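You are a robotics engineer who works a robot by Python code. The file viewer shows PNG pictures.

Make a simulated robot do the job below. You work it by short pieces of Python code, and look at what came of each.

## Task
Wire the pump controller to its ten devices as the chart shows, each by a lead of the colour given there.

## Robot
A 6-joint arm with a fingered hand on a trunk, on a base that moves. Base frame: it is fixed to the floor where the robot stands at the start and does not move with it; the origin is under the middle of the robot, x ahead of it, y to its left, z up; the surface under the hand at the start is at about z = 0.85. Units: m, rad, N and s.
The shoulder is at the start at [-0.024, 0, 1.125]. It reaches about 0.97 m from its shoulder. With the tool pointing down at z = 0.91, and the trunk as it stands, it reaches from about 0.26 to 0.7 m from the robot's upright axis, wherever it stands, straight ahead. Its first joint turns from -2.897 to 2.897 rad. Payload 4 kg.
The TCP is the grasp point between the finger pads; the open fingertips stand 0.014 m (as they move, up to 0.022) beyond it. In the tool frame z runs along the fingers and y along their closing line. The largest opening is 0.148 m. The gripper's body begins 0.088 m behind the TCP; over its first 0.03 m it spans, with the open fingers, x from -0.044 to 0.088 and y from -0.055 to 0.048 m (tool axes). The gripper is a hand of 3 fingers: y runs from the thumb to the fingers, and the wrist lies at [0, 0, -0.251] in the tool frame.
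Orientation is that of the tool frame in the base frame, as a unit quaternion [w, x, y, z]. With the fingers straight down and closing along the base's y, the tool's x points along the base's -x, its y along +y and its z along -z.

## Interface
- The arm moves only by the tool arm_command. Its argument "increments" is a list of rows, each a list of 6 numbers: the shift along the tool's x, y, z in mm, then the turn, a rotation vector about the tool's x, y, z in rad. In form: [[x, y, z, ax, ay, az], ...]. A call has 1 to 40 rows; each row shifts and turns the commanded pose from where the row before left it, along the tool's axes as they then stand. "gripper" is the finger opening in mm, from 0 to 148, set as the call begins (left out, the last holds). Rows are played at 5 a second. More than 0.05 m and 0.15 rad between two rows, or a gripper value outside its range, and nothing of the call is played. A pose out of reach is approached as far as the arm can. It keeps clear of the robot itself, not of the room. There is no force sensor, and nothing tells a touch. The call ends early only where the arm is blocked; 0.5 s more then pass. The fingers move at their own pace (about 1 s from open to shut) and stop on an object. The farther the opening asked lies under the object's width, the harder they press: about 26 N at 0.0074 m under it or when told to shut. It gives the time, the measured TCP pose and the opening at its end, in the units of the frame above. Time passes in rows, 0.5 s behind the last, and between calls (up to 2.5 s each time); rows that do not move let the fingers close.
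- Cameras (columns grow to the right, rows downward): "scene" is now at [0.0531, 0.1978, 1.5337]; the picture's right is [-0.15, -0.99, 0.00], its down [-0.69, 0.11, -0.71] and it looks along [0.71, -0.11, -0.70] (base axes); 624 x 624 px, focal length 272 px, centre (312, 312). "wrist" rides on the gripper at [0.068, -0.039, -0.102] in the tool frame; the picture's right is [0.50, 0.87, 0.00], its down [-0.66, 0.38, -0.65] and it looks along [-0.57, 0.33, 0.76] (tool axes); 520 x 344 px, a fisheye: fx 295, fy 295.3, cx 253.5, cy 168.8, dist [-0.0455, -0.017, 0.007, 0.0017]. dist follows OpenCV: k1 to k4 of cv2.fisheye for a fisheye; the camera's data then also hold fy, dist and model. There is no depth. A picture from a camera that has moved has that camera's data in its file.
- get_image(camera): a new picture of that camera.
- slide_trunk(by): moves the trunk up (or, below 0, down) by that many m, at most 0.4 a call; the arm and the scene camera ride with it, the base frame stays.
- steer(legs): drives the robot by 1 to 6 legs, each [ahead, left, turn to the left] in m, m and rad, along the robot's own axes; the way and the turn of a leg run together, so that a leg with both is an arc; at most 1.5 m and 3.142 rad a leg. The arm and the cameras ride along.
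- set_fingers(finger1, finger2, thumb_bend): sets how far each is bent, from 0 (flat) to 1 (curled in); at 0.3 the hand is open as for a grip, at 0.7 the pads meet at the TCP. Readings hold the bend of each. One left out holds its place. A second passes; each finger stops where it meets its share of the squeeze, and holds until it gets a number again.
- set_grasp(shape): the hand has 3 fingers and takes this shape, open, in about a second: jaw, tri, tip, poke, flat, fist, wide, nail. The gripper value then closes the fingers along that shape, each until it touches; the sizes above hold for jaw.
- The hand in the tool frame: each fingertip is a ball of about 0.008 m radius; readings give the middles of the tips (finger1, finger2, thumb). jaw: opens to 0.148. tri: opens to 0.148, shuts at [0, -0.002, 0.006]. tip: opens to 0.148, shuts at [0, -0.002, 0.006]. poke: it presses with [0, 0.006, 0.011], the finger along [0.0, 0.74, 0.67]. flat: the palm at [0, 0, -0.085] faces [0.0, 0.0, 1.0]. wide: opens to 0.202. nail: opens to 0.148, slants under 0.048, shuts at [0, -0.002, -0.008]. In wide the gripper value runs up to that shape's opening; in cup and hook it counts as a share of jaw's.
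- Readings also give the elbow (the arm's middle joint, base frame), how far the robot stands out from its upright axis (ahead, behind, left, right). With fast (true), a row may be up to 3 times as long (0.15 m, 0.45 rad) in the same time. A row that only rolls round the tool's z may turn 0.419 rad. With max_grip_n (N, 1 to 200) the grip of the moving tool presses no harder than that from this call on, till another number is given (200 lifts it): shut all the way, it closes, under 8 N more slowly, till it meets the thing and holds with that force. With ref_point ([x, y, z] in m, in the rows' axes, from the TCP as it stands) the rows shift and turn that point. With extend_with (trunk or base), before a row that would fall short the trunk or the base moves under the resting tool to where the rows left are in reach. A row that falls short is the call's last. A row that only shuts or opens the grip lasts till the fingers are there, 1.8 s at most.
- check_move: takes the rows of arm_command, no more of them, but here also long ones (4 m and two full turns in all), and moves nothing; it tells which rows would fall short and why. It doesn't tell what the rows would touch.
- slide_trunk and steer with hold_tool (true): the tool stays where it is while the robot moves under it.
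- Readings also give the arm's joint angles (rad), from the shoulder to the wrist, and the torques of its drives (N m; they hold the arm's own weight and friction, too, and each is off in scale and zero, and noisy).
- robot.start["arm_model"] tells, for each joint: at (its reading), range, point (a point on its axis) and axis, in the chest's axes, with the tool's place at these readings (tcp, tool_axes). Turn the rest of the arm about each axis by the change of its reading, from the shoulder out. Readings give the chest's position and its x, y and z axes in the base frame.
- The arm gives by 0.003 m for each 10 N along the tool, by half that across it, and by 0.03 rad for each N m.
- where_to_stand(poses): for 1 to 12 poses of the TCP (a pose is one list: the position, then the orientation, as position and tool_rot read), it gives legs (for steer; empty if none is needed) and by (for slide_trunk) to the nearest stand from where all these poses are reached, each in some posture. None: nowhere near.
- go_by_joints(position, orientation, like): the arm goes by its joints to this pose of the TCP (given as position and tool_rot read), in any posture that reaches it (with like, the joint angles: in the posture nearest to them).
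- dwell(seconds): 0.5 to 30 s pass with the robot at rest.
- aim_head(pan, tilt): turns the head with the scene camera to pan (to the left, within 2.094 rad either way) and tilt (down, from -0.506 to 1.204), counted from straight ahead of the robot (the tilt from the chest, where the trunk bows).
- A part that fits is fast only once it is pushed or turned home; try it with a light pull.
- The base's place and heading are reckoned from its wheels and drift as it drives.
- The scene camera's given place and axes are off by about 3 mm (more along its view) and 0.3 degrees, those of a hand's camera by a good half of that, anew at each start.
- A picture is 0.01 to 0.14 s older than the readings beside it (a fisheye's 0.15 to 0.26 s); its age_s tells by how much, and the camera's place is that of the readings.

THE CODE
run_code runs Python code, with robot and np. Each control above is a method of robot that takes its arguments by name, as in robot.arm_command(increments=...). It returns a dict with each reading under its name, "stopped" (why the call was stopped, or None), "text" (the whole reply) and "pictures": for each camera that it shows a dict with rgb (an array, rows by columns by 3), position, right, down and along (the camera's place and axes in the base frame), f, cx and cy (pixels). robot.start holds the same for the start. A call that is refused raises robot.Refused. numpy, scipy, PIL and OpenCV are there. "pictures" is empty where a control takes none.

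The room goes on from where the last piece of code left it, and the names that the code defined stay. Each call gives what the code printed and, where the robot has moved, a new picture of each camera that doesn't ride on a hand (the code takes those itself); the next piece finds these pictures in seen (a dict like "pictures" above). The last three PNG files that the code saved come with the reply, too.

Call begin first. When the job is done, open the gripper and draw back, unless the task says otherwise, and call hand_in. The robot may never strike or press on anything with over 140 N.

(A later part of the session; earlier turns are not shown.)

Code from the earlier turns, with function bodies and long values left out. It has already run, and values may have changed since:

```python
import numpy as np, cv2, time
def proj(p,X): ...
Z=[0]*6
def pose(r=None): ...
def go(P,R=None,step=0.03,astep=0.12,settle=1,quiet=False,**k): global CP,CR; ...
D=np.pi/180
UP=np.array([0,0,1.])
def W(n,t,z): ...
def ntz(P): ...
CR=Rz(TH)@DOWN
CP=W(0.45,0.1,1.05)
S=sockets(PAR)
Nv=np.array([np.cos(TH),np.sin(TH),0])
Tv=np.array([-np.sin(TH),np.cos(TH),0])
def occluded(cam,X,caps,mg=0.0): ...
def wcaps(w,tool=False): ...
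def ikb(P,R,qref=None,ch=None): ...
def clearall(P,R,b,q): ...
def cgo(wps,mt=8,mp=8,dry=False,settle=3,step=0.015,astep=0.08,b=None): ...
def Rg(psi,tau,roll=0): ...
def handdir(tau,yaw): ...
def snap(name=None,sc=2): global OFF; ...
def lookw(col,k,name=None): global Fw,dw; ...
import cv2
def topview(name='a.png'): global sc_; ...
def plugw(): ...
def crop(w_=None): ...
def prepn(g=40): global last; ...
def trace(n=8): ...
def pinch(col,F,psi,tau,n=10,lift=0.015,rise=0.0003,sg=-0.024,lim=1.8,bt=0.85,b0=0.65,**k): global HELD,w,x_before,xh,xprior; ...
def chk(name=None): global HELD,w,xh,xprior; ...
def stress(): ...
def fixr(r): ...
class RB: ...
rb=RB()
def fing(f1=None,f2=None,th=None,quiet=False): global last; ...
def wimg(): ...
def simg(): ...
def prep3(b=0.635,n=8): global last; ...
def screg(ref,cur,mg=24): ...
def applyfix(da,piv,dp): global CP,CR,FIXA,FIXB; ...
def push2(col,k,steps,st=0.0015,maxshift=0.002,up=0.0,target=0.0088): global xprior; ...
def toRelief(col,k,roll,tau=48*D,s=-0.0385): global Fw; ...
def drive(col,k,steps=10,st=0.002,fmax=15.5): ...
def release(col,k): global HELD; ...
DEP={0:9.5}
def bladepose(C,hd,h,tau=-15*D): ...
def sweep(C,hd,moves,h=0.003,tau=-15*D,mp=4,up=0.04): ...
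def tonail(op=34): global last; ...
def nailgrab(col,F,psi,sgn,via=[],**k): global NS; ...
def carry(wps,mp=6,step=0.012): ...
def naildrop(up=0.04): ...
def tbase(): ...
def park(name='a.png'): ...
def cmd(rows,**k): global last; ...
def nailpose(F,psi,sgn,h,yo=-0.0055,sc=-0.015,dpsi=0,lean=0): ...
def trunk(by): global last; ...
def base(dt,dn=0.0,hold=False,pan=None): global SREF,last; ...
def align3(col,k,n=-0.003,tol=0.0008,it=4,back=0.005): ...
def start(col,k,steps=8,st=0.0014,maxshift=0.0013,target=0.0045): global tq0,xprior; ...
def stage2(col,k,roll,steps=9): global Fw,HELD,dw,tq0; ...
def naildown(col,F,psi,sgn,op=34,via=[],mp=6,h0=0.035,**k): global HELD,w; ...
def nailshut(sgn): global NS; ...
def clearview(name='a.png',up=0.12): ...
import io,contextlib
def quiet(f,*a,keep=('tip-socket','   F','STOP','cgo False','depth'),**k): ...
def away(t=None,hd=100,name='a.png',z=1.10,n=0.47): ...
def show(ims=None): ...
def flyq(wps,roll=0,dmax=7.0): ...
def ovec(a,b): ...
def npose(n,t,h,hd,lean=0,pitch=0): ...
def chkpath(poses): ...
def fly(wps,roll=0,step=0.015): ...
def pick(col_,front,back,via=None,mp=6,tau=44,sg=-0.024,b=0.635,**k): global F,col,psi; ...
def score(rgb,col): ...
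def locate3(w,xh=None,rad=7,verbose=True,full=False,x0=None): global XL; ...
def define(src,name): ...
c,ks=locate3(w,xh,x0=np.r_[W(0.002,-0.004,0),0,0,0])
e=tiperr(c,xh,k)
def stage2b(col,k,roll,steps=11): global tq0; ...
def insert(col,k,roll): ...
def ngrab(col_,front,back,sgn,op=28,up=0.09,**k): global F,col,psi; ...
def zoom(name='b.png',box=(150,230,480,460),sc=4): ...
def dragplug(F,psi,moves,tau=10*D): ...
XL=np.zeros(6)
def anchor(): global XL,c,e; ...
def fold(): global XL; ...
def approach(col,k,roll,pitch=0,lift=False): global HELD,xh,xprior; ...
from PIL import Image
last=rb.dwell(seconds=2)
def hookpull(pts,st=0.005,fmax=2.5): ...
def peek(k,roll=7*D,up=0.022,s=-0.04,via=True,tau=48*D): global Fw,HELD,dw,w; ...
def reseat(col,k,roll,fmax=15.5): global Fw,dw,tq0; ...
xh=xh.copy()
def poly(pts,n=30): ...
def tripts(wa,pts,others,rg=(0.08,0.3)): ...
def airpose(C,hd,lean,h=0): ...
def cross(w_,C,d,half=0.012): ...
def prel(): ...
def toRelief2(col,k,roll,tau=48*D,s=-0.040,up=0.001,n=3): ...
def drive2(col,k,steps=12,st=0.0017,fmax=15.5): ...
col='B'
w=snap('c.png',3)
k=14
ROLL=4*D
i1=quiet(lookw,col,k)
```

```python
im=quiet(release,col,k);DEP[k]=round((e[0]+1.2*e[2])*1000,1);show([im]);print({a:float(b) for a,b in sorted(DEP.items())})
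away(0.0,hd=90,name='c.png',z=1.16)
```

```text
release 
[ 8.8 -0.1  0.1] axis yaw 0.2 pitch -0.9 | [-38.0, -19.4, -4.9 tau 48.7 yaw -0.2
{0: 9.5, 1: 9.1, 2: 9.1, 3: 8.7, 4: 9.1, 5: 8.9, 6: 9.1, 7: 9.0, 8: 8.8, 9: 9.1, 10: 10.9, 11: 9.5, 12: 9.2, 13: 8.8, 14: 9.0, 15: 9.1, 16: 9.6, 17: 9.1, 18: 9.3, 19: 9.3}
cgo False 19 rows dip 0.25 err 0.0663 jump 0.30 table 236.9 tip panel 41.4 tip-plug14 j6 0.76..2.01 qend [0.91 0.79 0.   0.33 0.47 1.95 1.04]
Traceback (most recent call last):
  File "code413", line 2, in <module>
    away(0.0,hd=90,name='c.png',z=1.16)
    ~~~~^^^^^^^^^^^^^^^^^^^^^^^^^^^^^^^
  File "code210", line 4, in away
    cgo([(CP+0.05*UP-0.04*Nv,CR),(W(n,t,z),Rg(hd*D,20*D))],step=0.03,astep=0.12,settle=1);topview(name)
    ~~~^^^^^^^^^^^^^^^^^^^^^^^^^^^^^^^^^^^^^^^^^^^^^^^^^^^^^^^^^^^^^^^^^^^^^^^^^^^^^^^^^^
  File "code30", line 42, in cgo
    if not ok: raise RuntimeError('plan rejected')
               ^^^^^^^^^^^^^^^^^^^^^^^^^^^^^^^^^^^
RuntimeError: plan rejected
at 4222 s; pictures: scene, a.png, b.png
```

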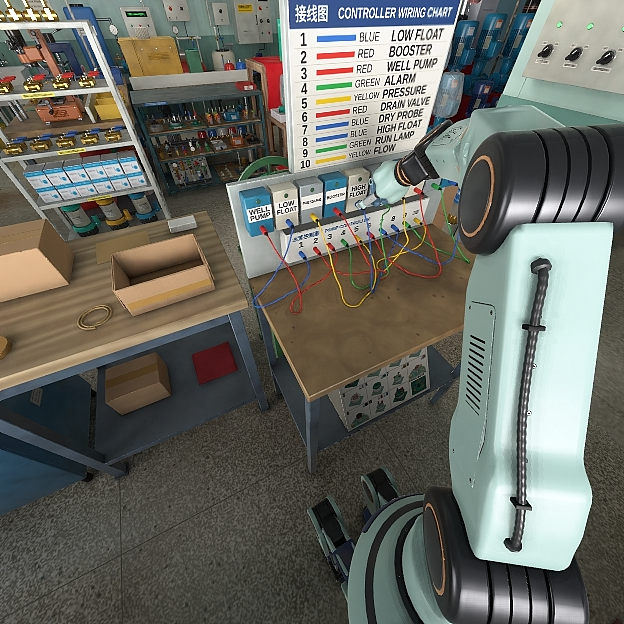

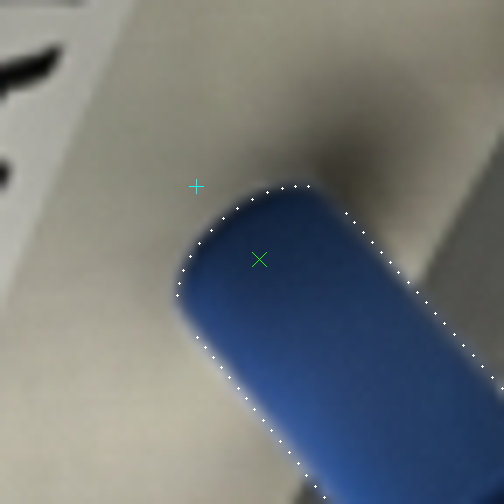

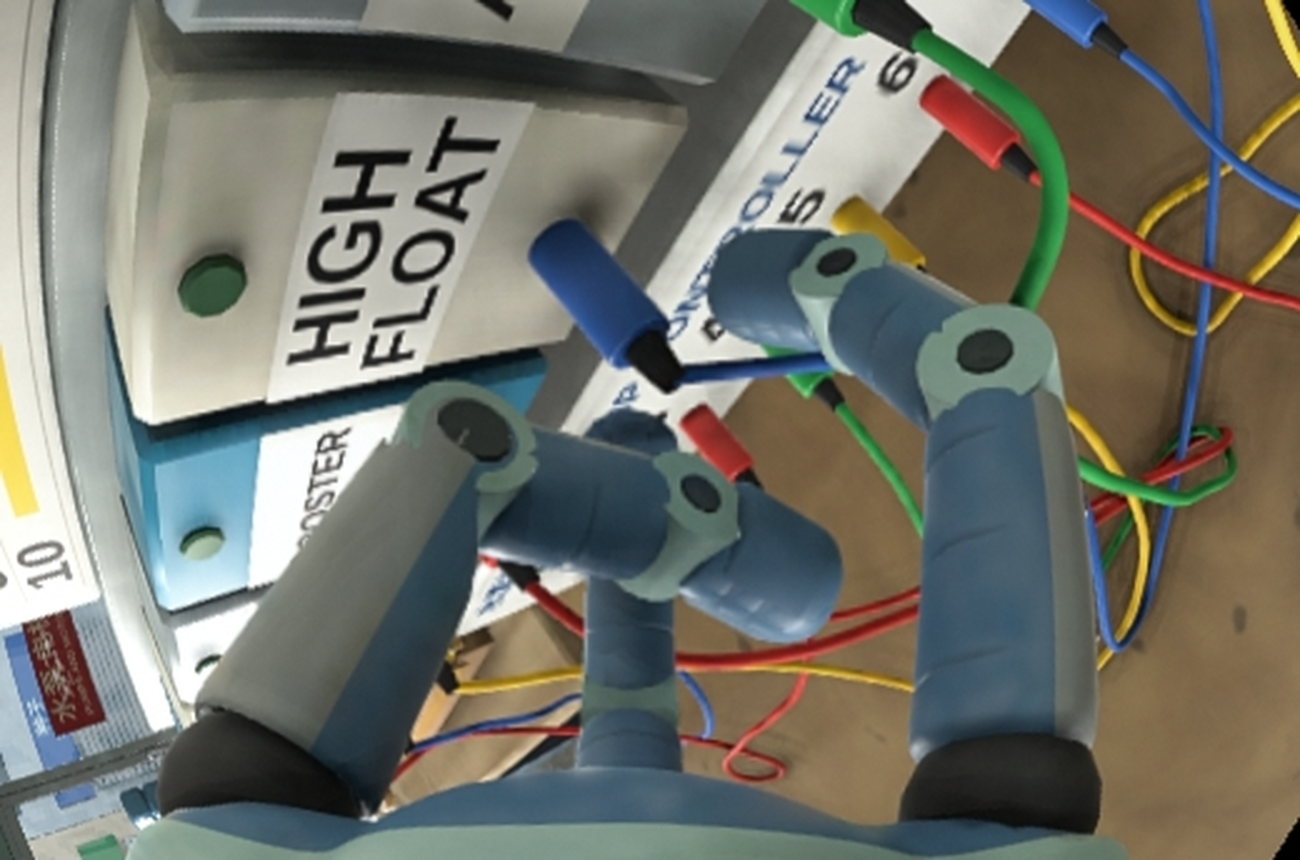

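```python
cgo([(CP+0.025*UP-0.02*Nv,CR)],step=0.015,settle=1)
def scanpose(t,hd=25,tau=45,n=0.675,z=1.10): return W(n,t,z),Rg(hd*D,tau*D)
for t_ in(0.44,0.36,0.28,0.2,0.12,0.04,-0.04,-0.12):
    for hd in(25,40):
        P,R=scanpose(t_,hd);q,er=ikb(P,R);cl=clearall(P,R,last['bend'],q);print(t_,hd,np.round(q,2),'%.4f'%er,cl[1])
```

```text
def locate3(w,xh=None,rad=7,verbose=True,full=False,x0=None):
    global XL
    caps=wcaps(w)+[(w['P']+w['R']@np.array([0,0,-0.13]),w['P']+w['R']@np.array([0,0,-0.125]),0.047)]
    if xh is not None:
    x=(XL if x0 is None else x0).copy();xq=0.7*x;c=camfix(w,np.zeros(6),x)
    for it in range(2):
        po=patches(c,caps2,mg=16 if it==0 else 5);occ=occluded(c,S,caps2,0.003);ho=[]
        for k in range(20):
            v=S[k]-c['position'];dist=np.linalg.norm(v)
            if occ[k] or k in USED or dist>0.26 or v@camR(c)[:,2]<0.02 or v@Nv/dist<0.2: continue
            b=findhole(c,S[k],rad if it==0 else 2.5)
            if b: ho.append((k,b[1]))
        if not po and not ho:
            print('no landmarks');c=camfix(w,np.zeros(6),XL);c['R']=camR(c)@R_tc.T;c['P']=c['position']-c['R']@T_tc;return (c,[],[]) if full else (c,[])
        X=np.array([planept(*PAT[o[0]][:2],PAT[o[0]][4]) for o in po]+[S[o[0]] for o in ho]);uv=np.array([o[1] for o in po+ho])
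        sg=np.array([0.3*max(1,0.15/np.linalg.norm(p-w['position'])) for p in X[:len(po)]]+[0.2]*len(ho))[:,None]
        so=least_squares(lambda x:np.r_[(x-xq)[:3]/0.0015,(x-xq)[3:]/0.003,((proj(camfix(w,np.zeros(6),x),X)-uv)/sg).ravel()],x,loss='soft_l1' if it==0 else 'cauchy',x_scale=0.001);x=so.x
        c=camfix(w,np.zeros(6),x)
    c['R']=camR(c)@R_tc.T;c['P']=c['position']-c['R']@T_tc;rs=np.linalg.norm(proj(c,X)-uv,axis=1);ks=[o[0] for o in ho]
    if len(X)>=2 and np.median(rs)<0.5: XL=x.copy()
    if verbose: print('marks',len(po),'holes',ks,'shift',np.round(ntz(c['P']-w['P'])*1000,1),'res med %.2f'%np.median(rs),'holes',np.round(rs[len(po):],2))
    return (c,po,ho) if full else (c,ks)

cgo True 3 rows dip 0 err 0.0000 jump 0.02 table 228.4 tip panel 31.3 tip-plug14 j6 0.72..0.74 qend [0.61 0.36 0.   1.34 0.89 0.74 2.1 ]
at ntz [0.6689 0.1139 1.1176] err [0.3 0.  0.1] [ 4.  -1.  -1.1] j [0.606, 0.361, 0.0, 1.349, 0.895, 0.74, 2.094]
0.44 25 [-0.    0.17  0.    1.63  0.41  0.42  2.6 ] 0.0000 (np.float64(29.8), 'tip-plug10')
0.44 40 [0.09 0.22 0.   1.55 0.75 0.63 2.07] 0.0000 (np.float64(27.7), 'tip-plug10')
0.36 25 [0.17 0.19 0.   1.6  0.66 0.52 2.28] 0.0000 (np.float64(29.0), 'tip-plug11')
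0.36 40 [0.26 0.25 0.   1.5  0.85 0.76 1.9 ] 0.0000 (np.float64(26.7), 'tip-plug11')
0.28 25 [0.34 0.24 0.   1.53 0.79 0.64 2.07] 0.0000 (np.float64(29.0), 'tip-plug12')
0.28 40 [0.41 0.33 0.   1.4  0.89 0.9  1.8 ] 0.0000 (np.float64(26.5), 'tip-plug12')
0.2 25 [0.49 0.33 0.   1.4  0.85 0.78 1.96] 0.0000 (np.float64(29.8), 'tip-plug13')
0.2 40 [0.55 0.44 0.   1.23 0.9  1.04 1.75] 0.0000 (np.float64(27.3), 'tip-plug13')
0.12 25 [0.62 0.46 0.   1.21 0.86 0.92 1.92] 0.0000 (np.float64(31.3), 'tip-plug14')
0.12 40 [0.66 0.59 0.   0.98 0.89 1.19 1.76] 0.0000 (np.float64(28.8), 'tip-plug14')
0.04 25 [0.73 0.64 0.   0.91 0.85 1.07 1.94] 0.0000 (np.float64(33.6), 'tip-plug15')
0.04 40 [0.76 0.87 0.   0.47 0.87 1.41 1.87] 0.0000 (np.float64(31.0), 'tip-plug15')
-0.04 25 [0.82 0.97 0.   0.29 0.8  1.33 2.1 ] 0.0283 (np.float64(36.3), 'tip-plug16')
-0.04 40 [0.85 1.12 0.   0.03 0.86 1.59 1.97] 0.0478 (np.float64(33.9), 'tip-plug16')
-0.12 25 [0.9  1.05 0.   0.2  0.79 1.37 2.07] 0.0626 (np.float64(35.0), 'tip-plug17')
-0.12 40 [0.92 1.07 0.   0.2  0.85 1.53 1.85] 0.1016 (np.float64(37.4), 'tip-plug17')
at 4223 s; pictures: scene
```

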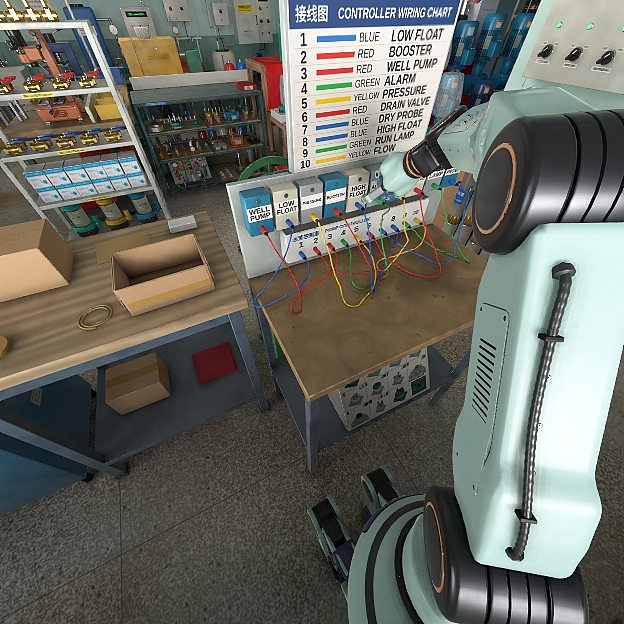

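```python
SC=[]
def scan(ts,hd=42,tau=35,n=0.672,z=1.098):
    global w
    for t_ in ts:
        quiet(cgo,[scanpose(t_,hd,tau,n,z)],step=0.025,astep=0.1,settle=3,mp=12,keep=('cgo False',))
        w=snap();HELD_=None
        with contextlib.redirect_stdout(io.StringIO()): anchor()
        SC.append((t_,w,c));print(t_,'cam',ntz(c['position']),'shift',np.round(ntz(XL[:3])*1000,1))
HELD=None
scan([0.16,0.22,0.28,0.34,0.40,0.45])
Image.fromarray(np.vstack([np.hstack([s_[1]['rgb'] for s_ in SC[i:i+3]]) for i in(0,3)])).save('a.png')
```

```text
cgo 
0.16 cam [0.6841 0.0873 1.2049] shift [ 2.  -1.   1.4]
cgo 
0.22 cam [0.6849 0.146  1.2052] shift [ 2.5 -1.3  1.6]
cgo 
0.28 cam [0.6845 0.2077 1.2043] shift [ 2.9 -0.1  1.6]
cgo 
0.34 cam [0.686  0.2661 1.2052] shift [ 3.2 -0.7  2.3]
cgo 
0.4 cam [0.6842 0.3254 1.2045] shift [ 2.8 -0.3  1.4]
cgo 
0.45 cam [0.685  0.3745 1.2049] shift [ 2.8 -0.3  1.4]
at 4232 s; pictures: scene, a.png
```

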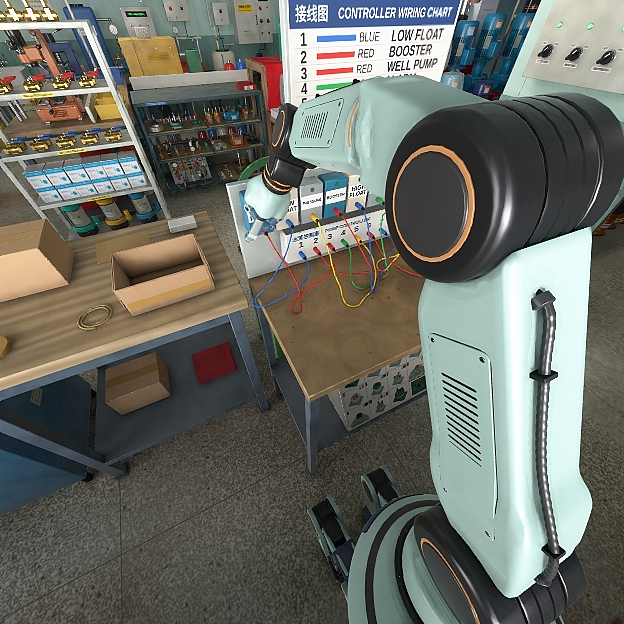

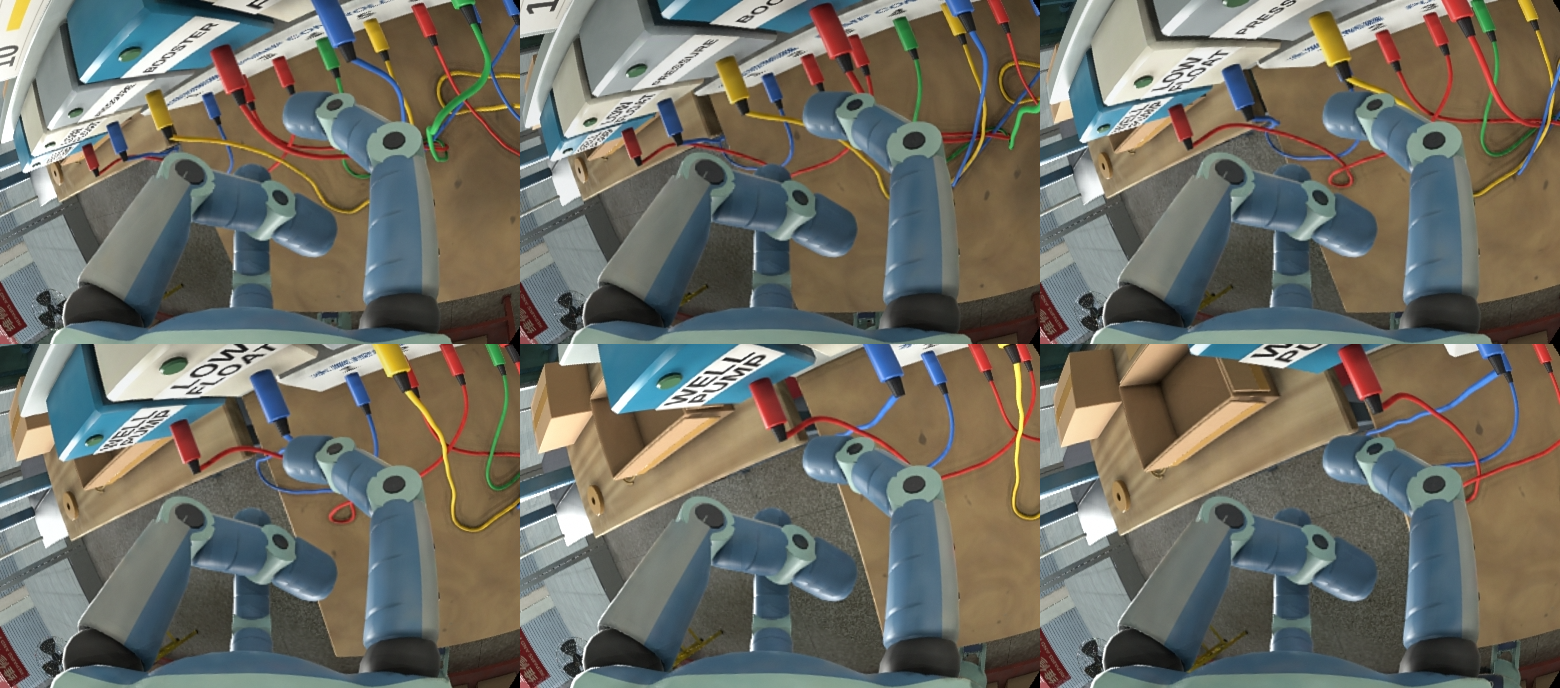

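```python
def views(k,nmax=2):
    o=[]
    for t_,w_,c_ in SC:
        X=np.array([S[k]+0.003*Nv,S[k]-0.015*Nv,S[k]-0.04*Nv]);uv=proj(c_,X)
        if uv[:,0].min()<14 or uv[:,0].max()>506 or uv[:,1].min()<8 or uv[:,1].max()>330: continue
        caps=wcaps(w_)+[(S[j],S[j]-0.04*Nv,0.007) for j in range(20) if j!=k]
        if occluded(c_,X,caps,0.006).any(): continue
        o.append((np.linalg.norm(S[k]-c_['position']),t_,w_,c_))
    o.sort(key=lambda v:v[0]);return o[:nmax]
def rect(k,w_,c_,res=0.0002,size=300):
    C=S[k]-0.016*Nv;v=C-c_['position'];v/=np.linalg.norm(v);up=Nv-(Nv@v)*v;up/=np.linalg.norm(up);rt=np.cross(v,up)
    yy,xx=np.mgrid[0:size,0:size*2//3];X=C+res*((xx-size/3)[...,None]*rt-(yy-size/2)[...,None]*up);uv=proj(c_,X).astype(np.float32)
    im=cv2.remap(w_['rgb'],uv[...,0],uv[...,1],cv2.INTER_CUBIC)
    for s_ in(0,-0.03):
        a=np.linspace(0,2*np.pi,24,endpoint=False);Q=S[k]+s_*Nv+0.007*(np.cos(a)[:,None]*Tv+np.sin(a)[:,None]*UP);r=Q-c_['position'];Qp=c_['position']+r*((C-c_['position'])@v/(r@v))[:,None]-C
        for q_ in Qp: cv2.circle(im,(int(round(q_@rt/res+size/3)),int(round(-q_@up/res+size/2))),1,(255,255,255),-1)
    cv2.putText(im,str(k),(3,size-8),0,0.7,(255,255,255),2);return im
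def sheet(ks,name='a.png',per=8):
    ims=[]
    for k_ in ks:
        vs=views(k_,1)
        ims.append(rect(k_,*vs[0][2:]) if vs else np.zeros((300,200,3),np.uint8))
    while len(ims)%per: ims.append(np.zeros((300,200,3),np.uint8))
    Image.fromarray(np.vstack([np.hstack(ims[i:i+per]) for i in range(0,len(ims),per)])).save(name)
sheet([0,1,2,3,4,5,10,11,12,13,14,15],per=6)
```

```text
at 4232 s; pictures: a.png
```

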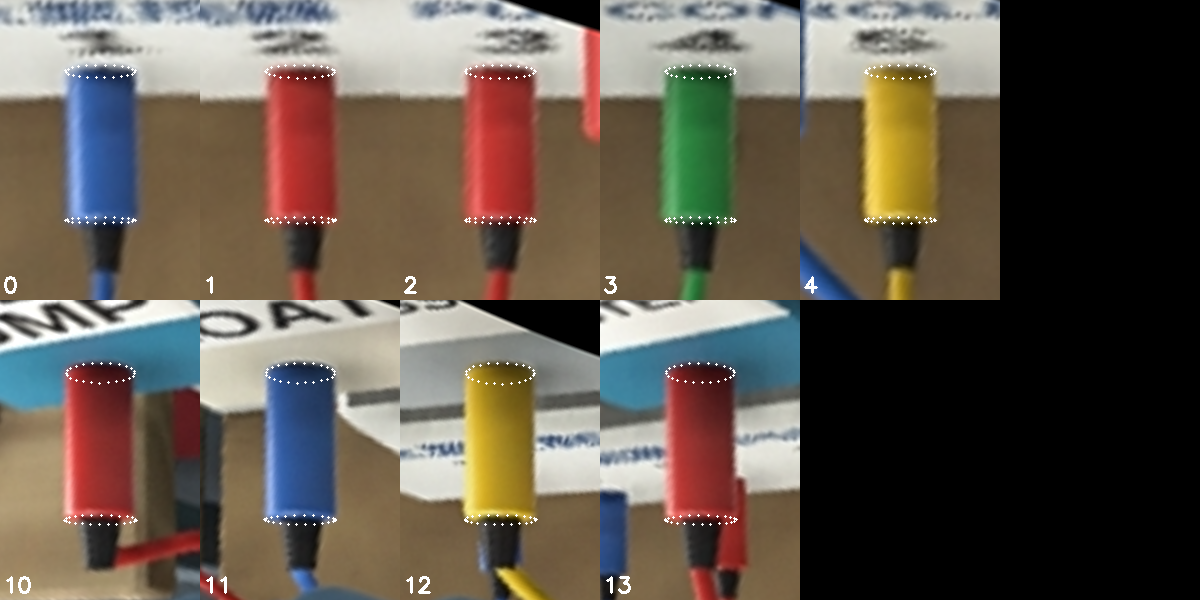

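```python
quiet(cgo,[(W(.58,.42,1.12),CR),(W(.45,.22,1.10),Rg(80*D,20*D))],step=0.03,astep=0.12,settle=1,keep=('cgo False',))
base(-0.16);base(-0.15)
scan([0.14,0.08,0.02,-0.04,-0.10,-0.16,-0.22,-0.27])
sheet([5,6,7,8,9,14,15,16,17,18,19],per=6)
```

```text
cgo 
[-0.0063, 0.2426, 0.161] [] None
resync [0.4268 0.1444 1.1018] [-0.5 -0.4 -0.2]
screg 57 panel 45 x [-0.2 -1.1  2.6  0.3 -0.5  0.7] res med 0.14
tbase 0.235 nbase -0.026
[0.0222, 0.0883, 0.167] [] None
resync [ 0.4599 -0.0027  1.1019] [ 0.4 -0.6 -0.2]
screg 93 panel 70 x [ 0.5  1.6 -1.3 -1.2 -0.9 -0.6] res med 0.18
tbase 0.083 nbase -0.024
cgo 
0.14 cam [0.6837 0.0678 1.2049] shift [1.7 1.3 1.8]
cgo 
0.08 cam [0.6826 0.0065 1.2049] shift [1.9 0.3 2.2]
cgo 
0.02 cam [ 0.6837 -0.0526  1.2047] shift [1.2 1.2 1.8]
cgo 
-0.04 cam [ 0.6823 -0.1116  1.2037] shift [0.8 0.6 1.9]
cgo 
-0.1 cam [ 0.6816 -0.172   1.2038] shift [0.7 0.5 1.9]
cgo 
-0.16 cam [ 0.681  -0.2312  1.2033] shift [0.3 0.8 1.2]
cgo 
-0.22 cam [ 0.6824 -0.2913  1.2032] shift [-0.3  1.9  1.2]
cgo False 3 rows dip 0.25 err 0.0167 jump 0.30 table 228.1 tip panel 27.0 cam j6 1.52..1.65 qend [0.72 0.89 0.   0.36 0.68 1.52 1.96]

Traceback (most recent call last):
  File "code417", line 3, in <module>
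    scan([0.14,0.08,0.02,-0.04,-0.10,-0.16,-0.22,-0.27])
    ~~~~^^^^^^^^^^^^^^^^^^^^^^^^^^^^^^^^^^^^^^^^^^^^^^^^
  File "code415", line 5, in scan
    quiet(cgo,[scanpose(t_,hd,tau,n,z)],step=0.025,astep=0.1,settle=3,mp=12,keep=('cgo False',))
    ~~~~~^^^^^^^^^^^^^^^^^^^^^^^^^^^^^^^^^^^^^^^^^^^^^^^^^^^^^^^^^^^^^^^^^^^^^^^^^^^^^^^^^^^^^^^
  File "code209", line 5, in quiet
    with contextlib.redirect_stdout(buf): r=f(*a,**k)
                                            ~^^^^^^^^
  File "code30", line 42, in cgo
    if not ok: raise RuntimeError('plan rejected')
               ^^^^^^^^^^^^^^^^^^^^^^^^^^^^^^^^^^^
RuntimeError: plan rejected
at 4253 s; pictures: scene
```

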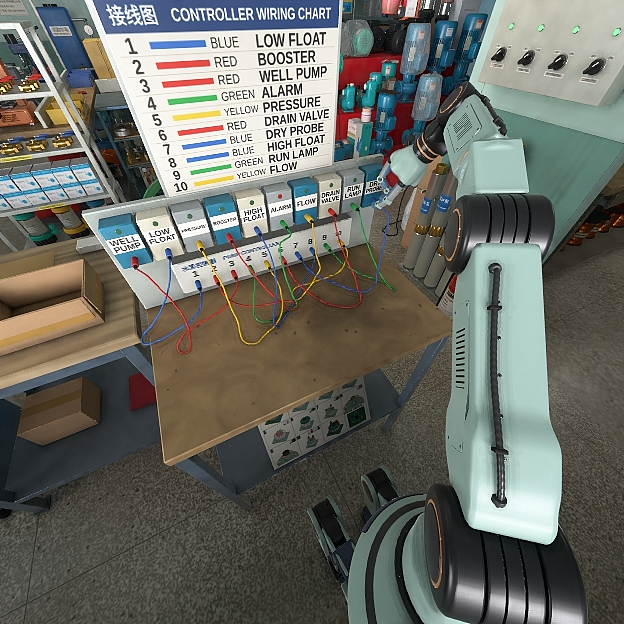

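```python
sheet([5,6,7,8,9,14,15,16,17,18,19],per=6)
Image.fromarray(SC[-1][1]['rgb']).resize((1300,860),Image.LANCZOS).save('b.png')
```

```text
at 4253 s; pictures: a.png, b.png
```

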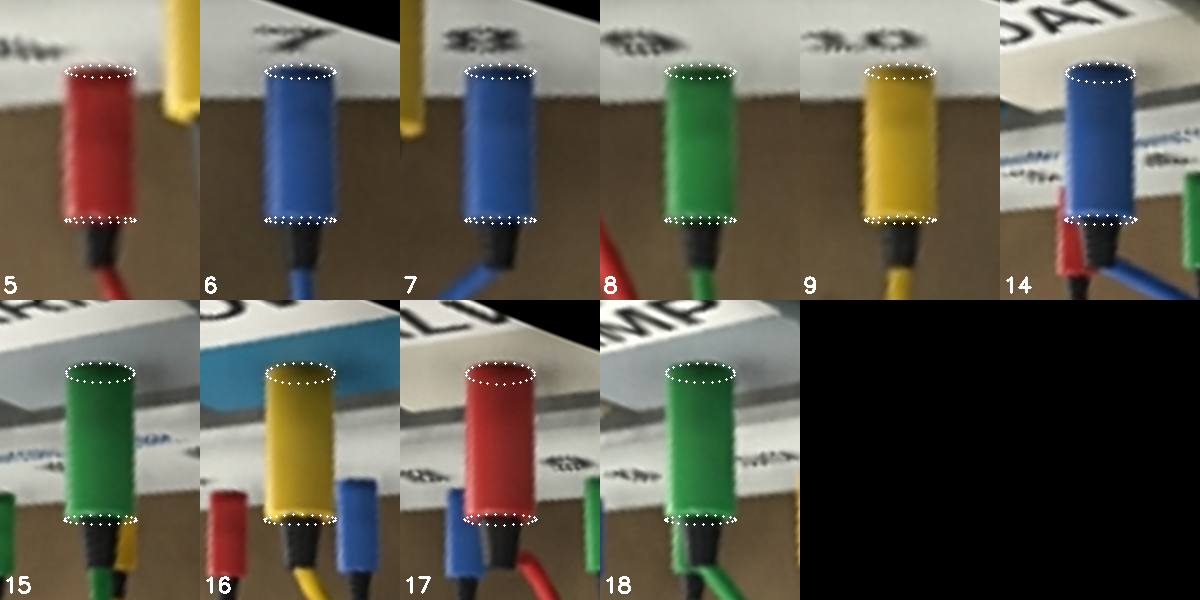

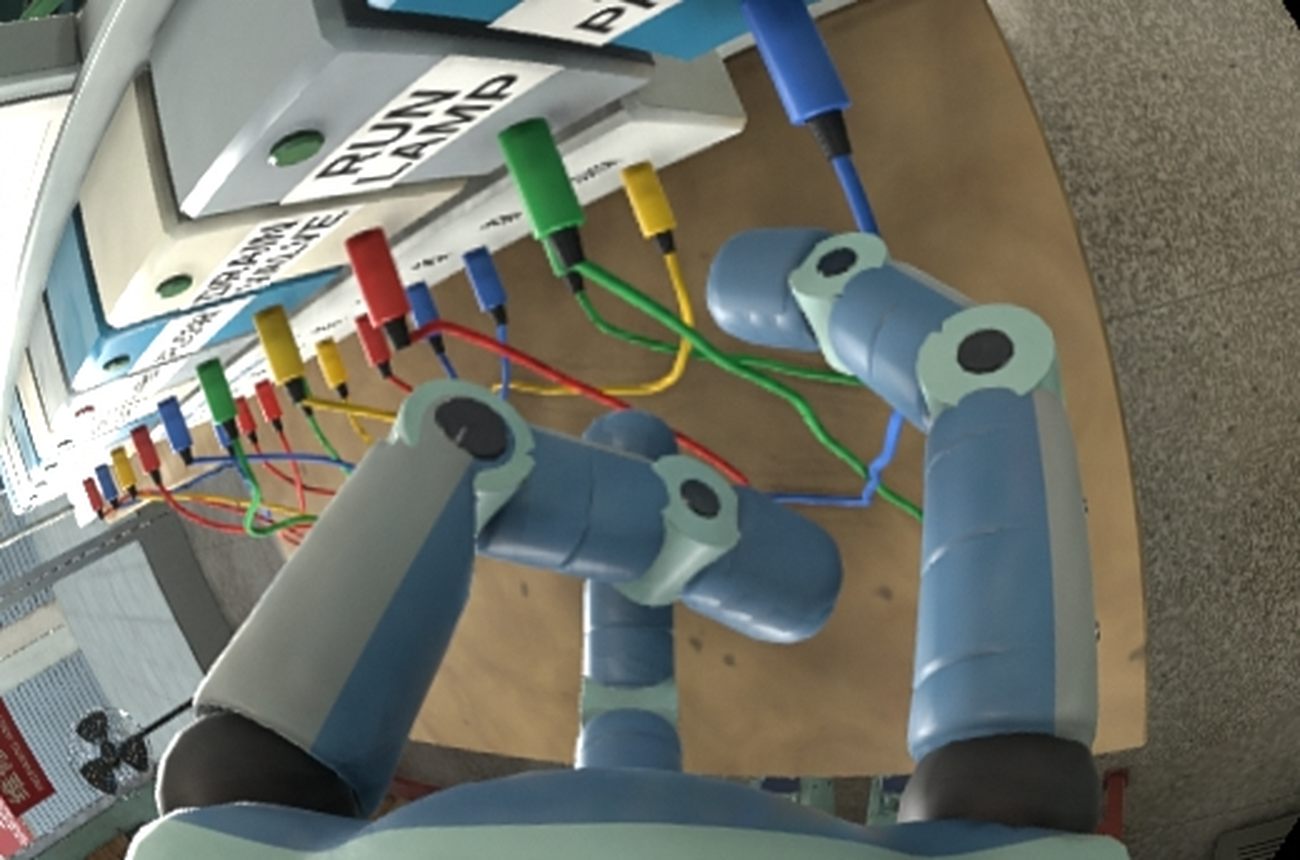

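```python
scan([-0.26],hd=28,tau=42,n=0.668,z=1.098)
sheet([19],name='a.png',per=1)
quiet(cgo,[(W(.58,-.22,1.12),CR),(W(.42,-.20,1.10),Rg(80*D,15*D)),(W(.30,-.24,1.05),Rg(100*D,0))],step=0.03,astep=0.12,settle=1,keep=('cgo False',))
last=rb.set_grasp(shape='jaw');cmd([Z]*6,gripper=148);last=rb.dwell(seconds=5);print(last['finger_gap'],ntz(pose()[0]))
s_=simg();Image.fromarray(s_['rgb'][0:400,80:440]).resize((1350,1500),Image.LANCZOS).save('b.png');topview('c.png')
```

```text
cgo 
-0.26 cam [ 0.6474 -0.3357  1.1995] shift [-0.9  0.8  0.6]
cgo 
0.1471 [ 0.2994 -0.2372  1.0493]
at 4266 s; pictures: scene, a.png, b.png, c.png
```

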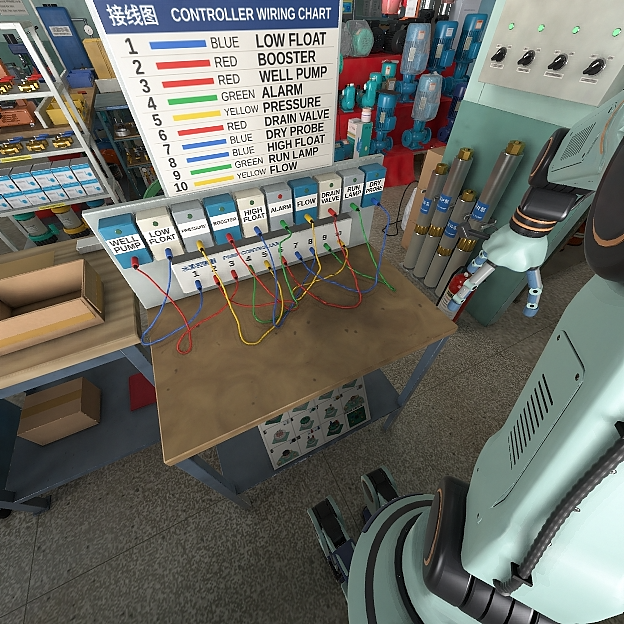

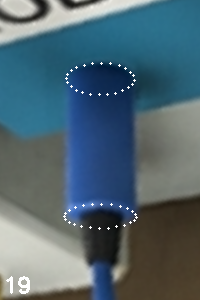

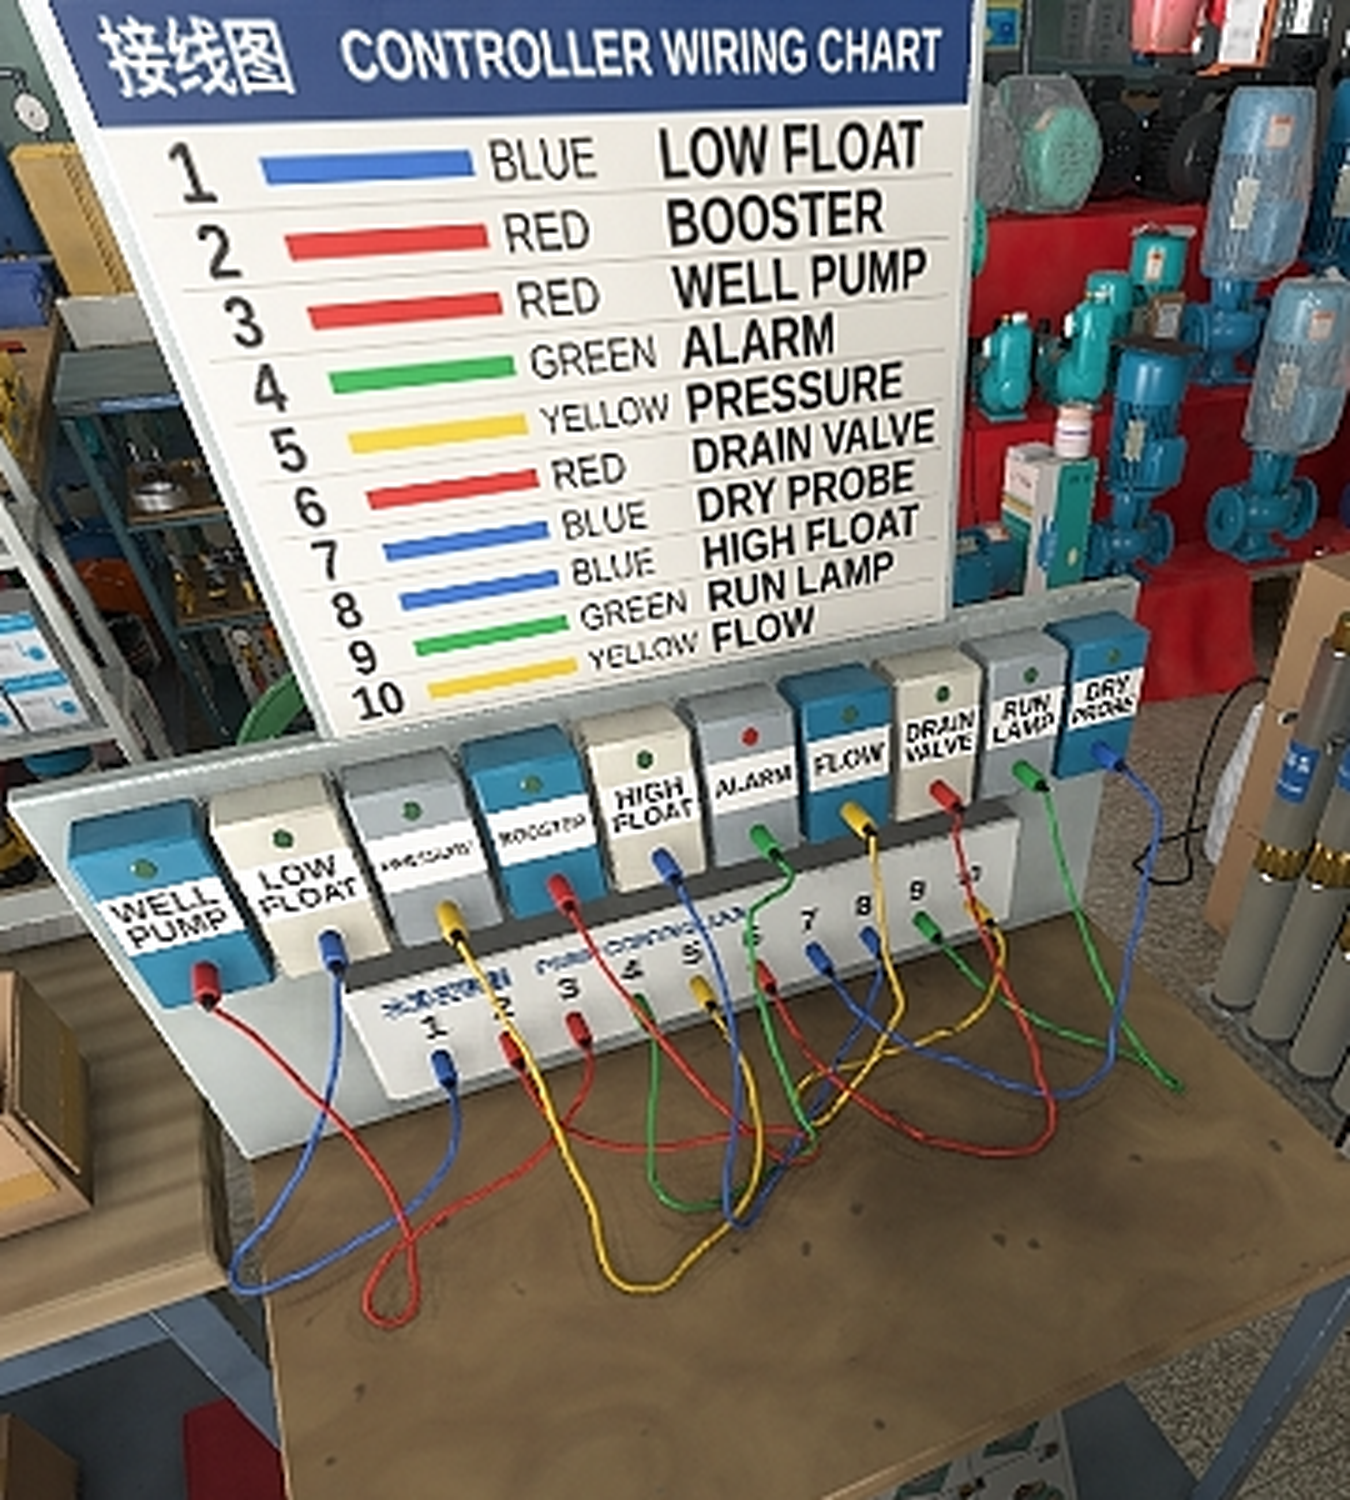

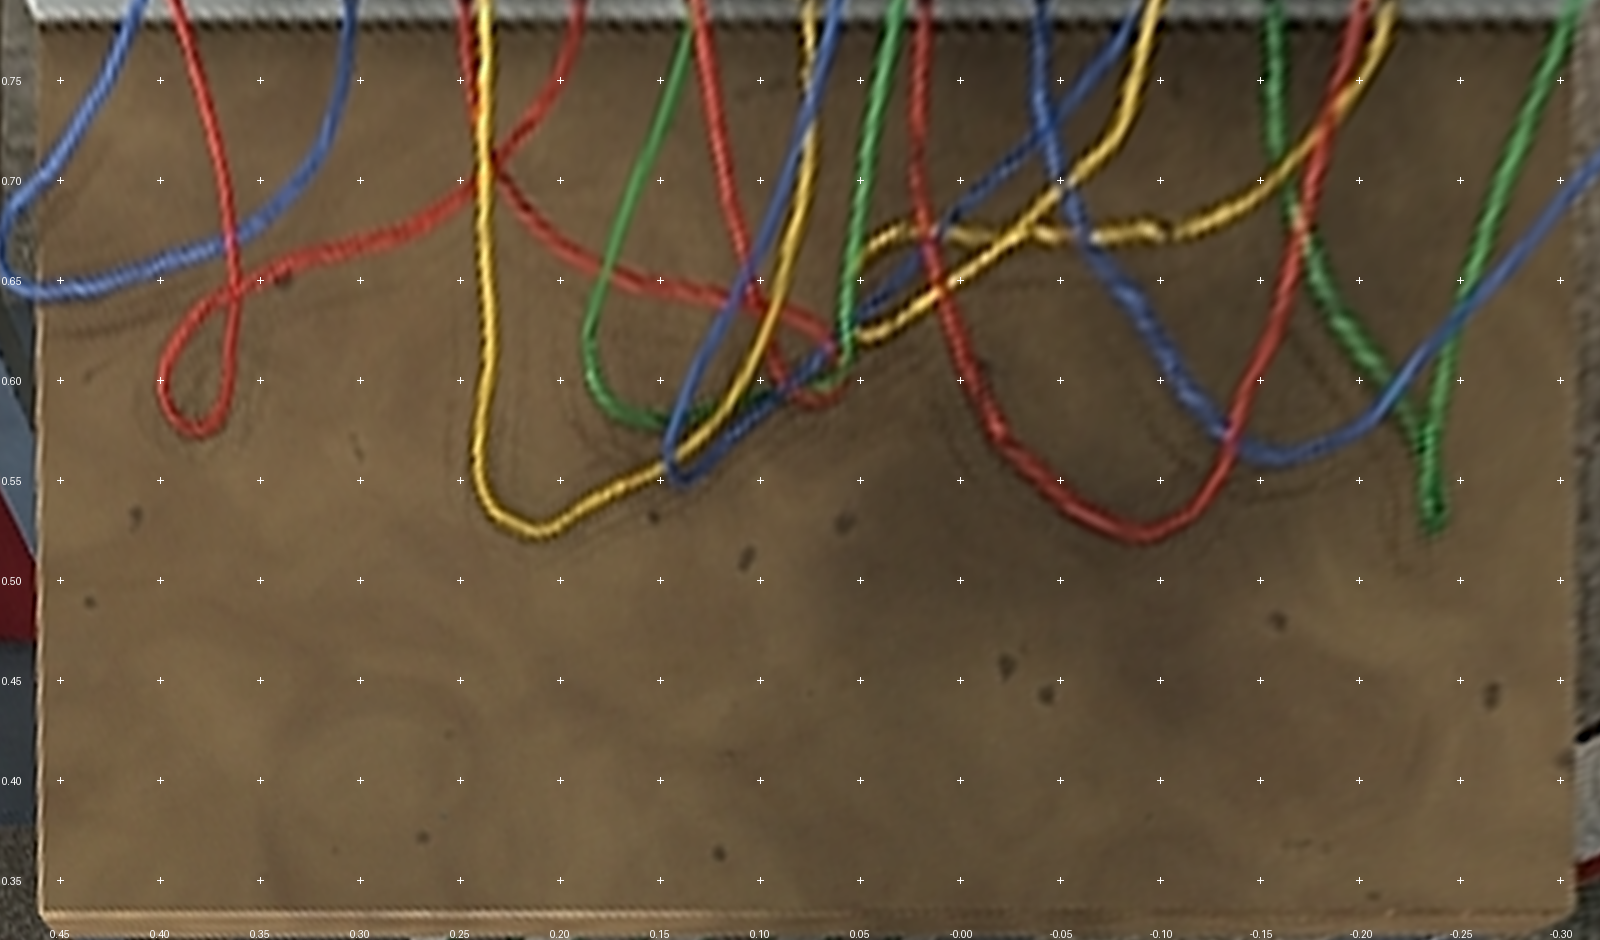

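Request:
hand_in()

```text
Handed in.
```

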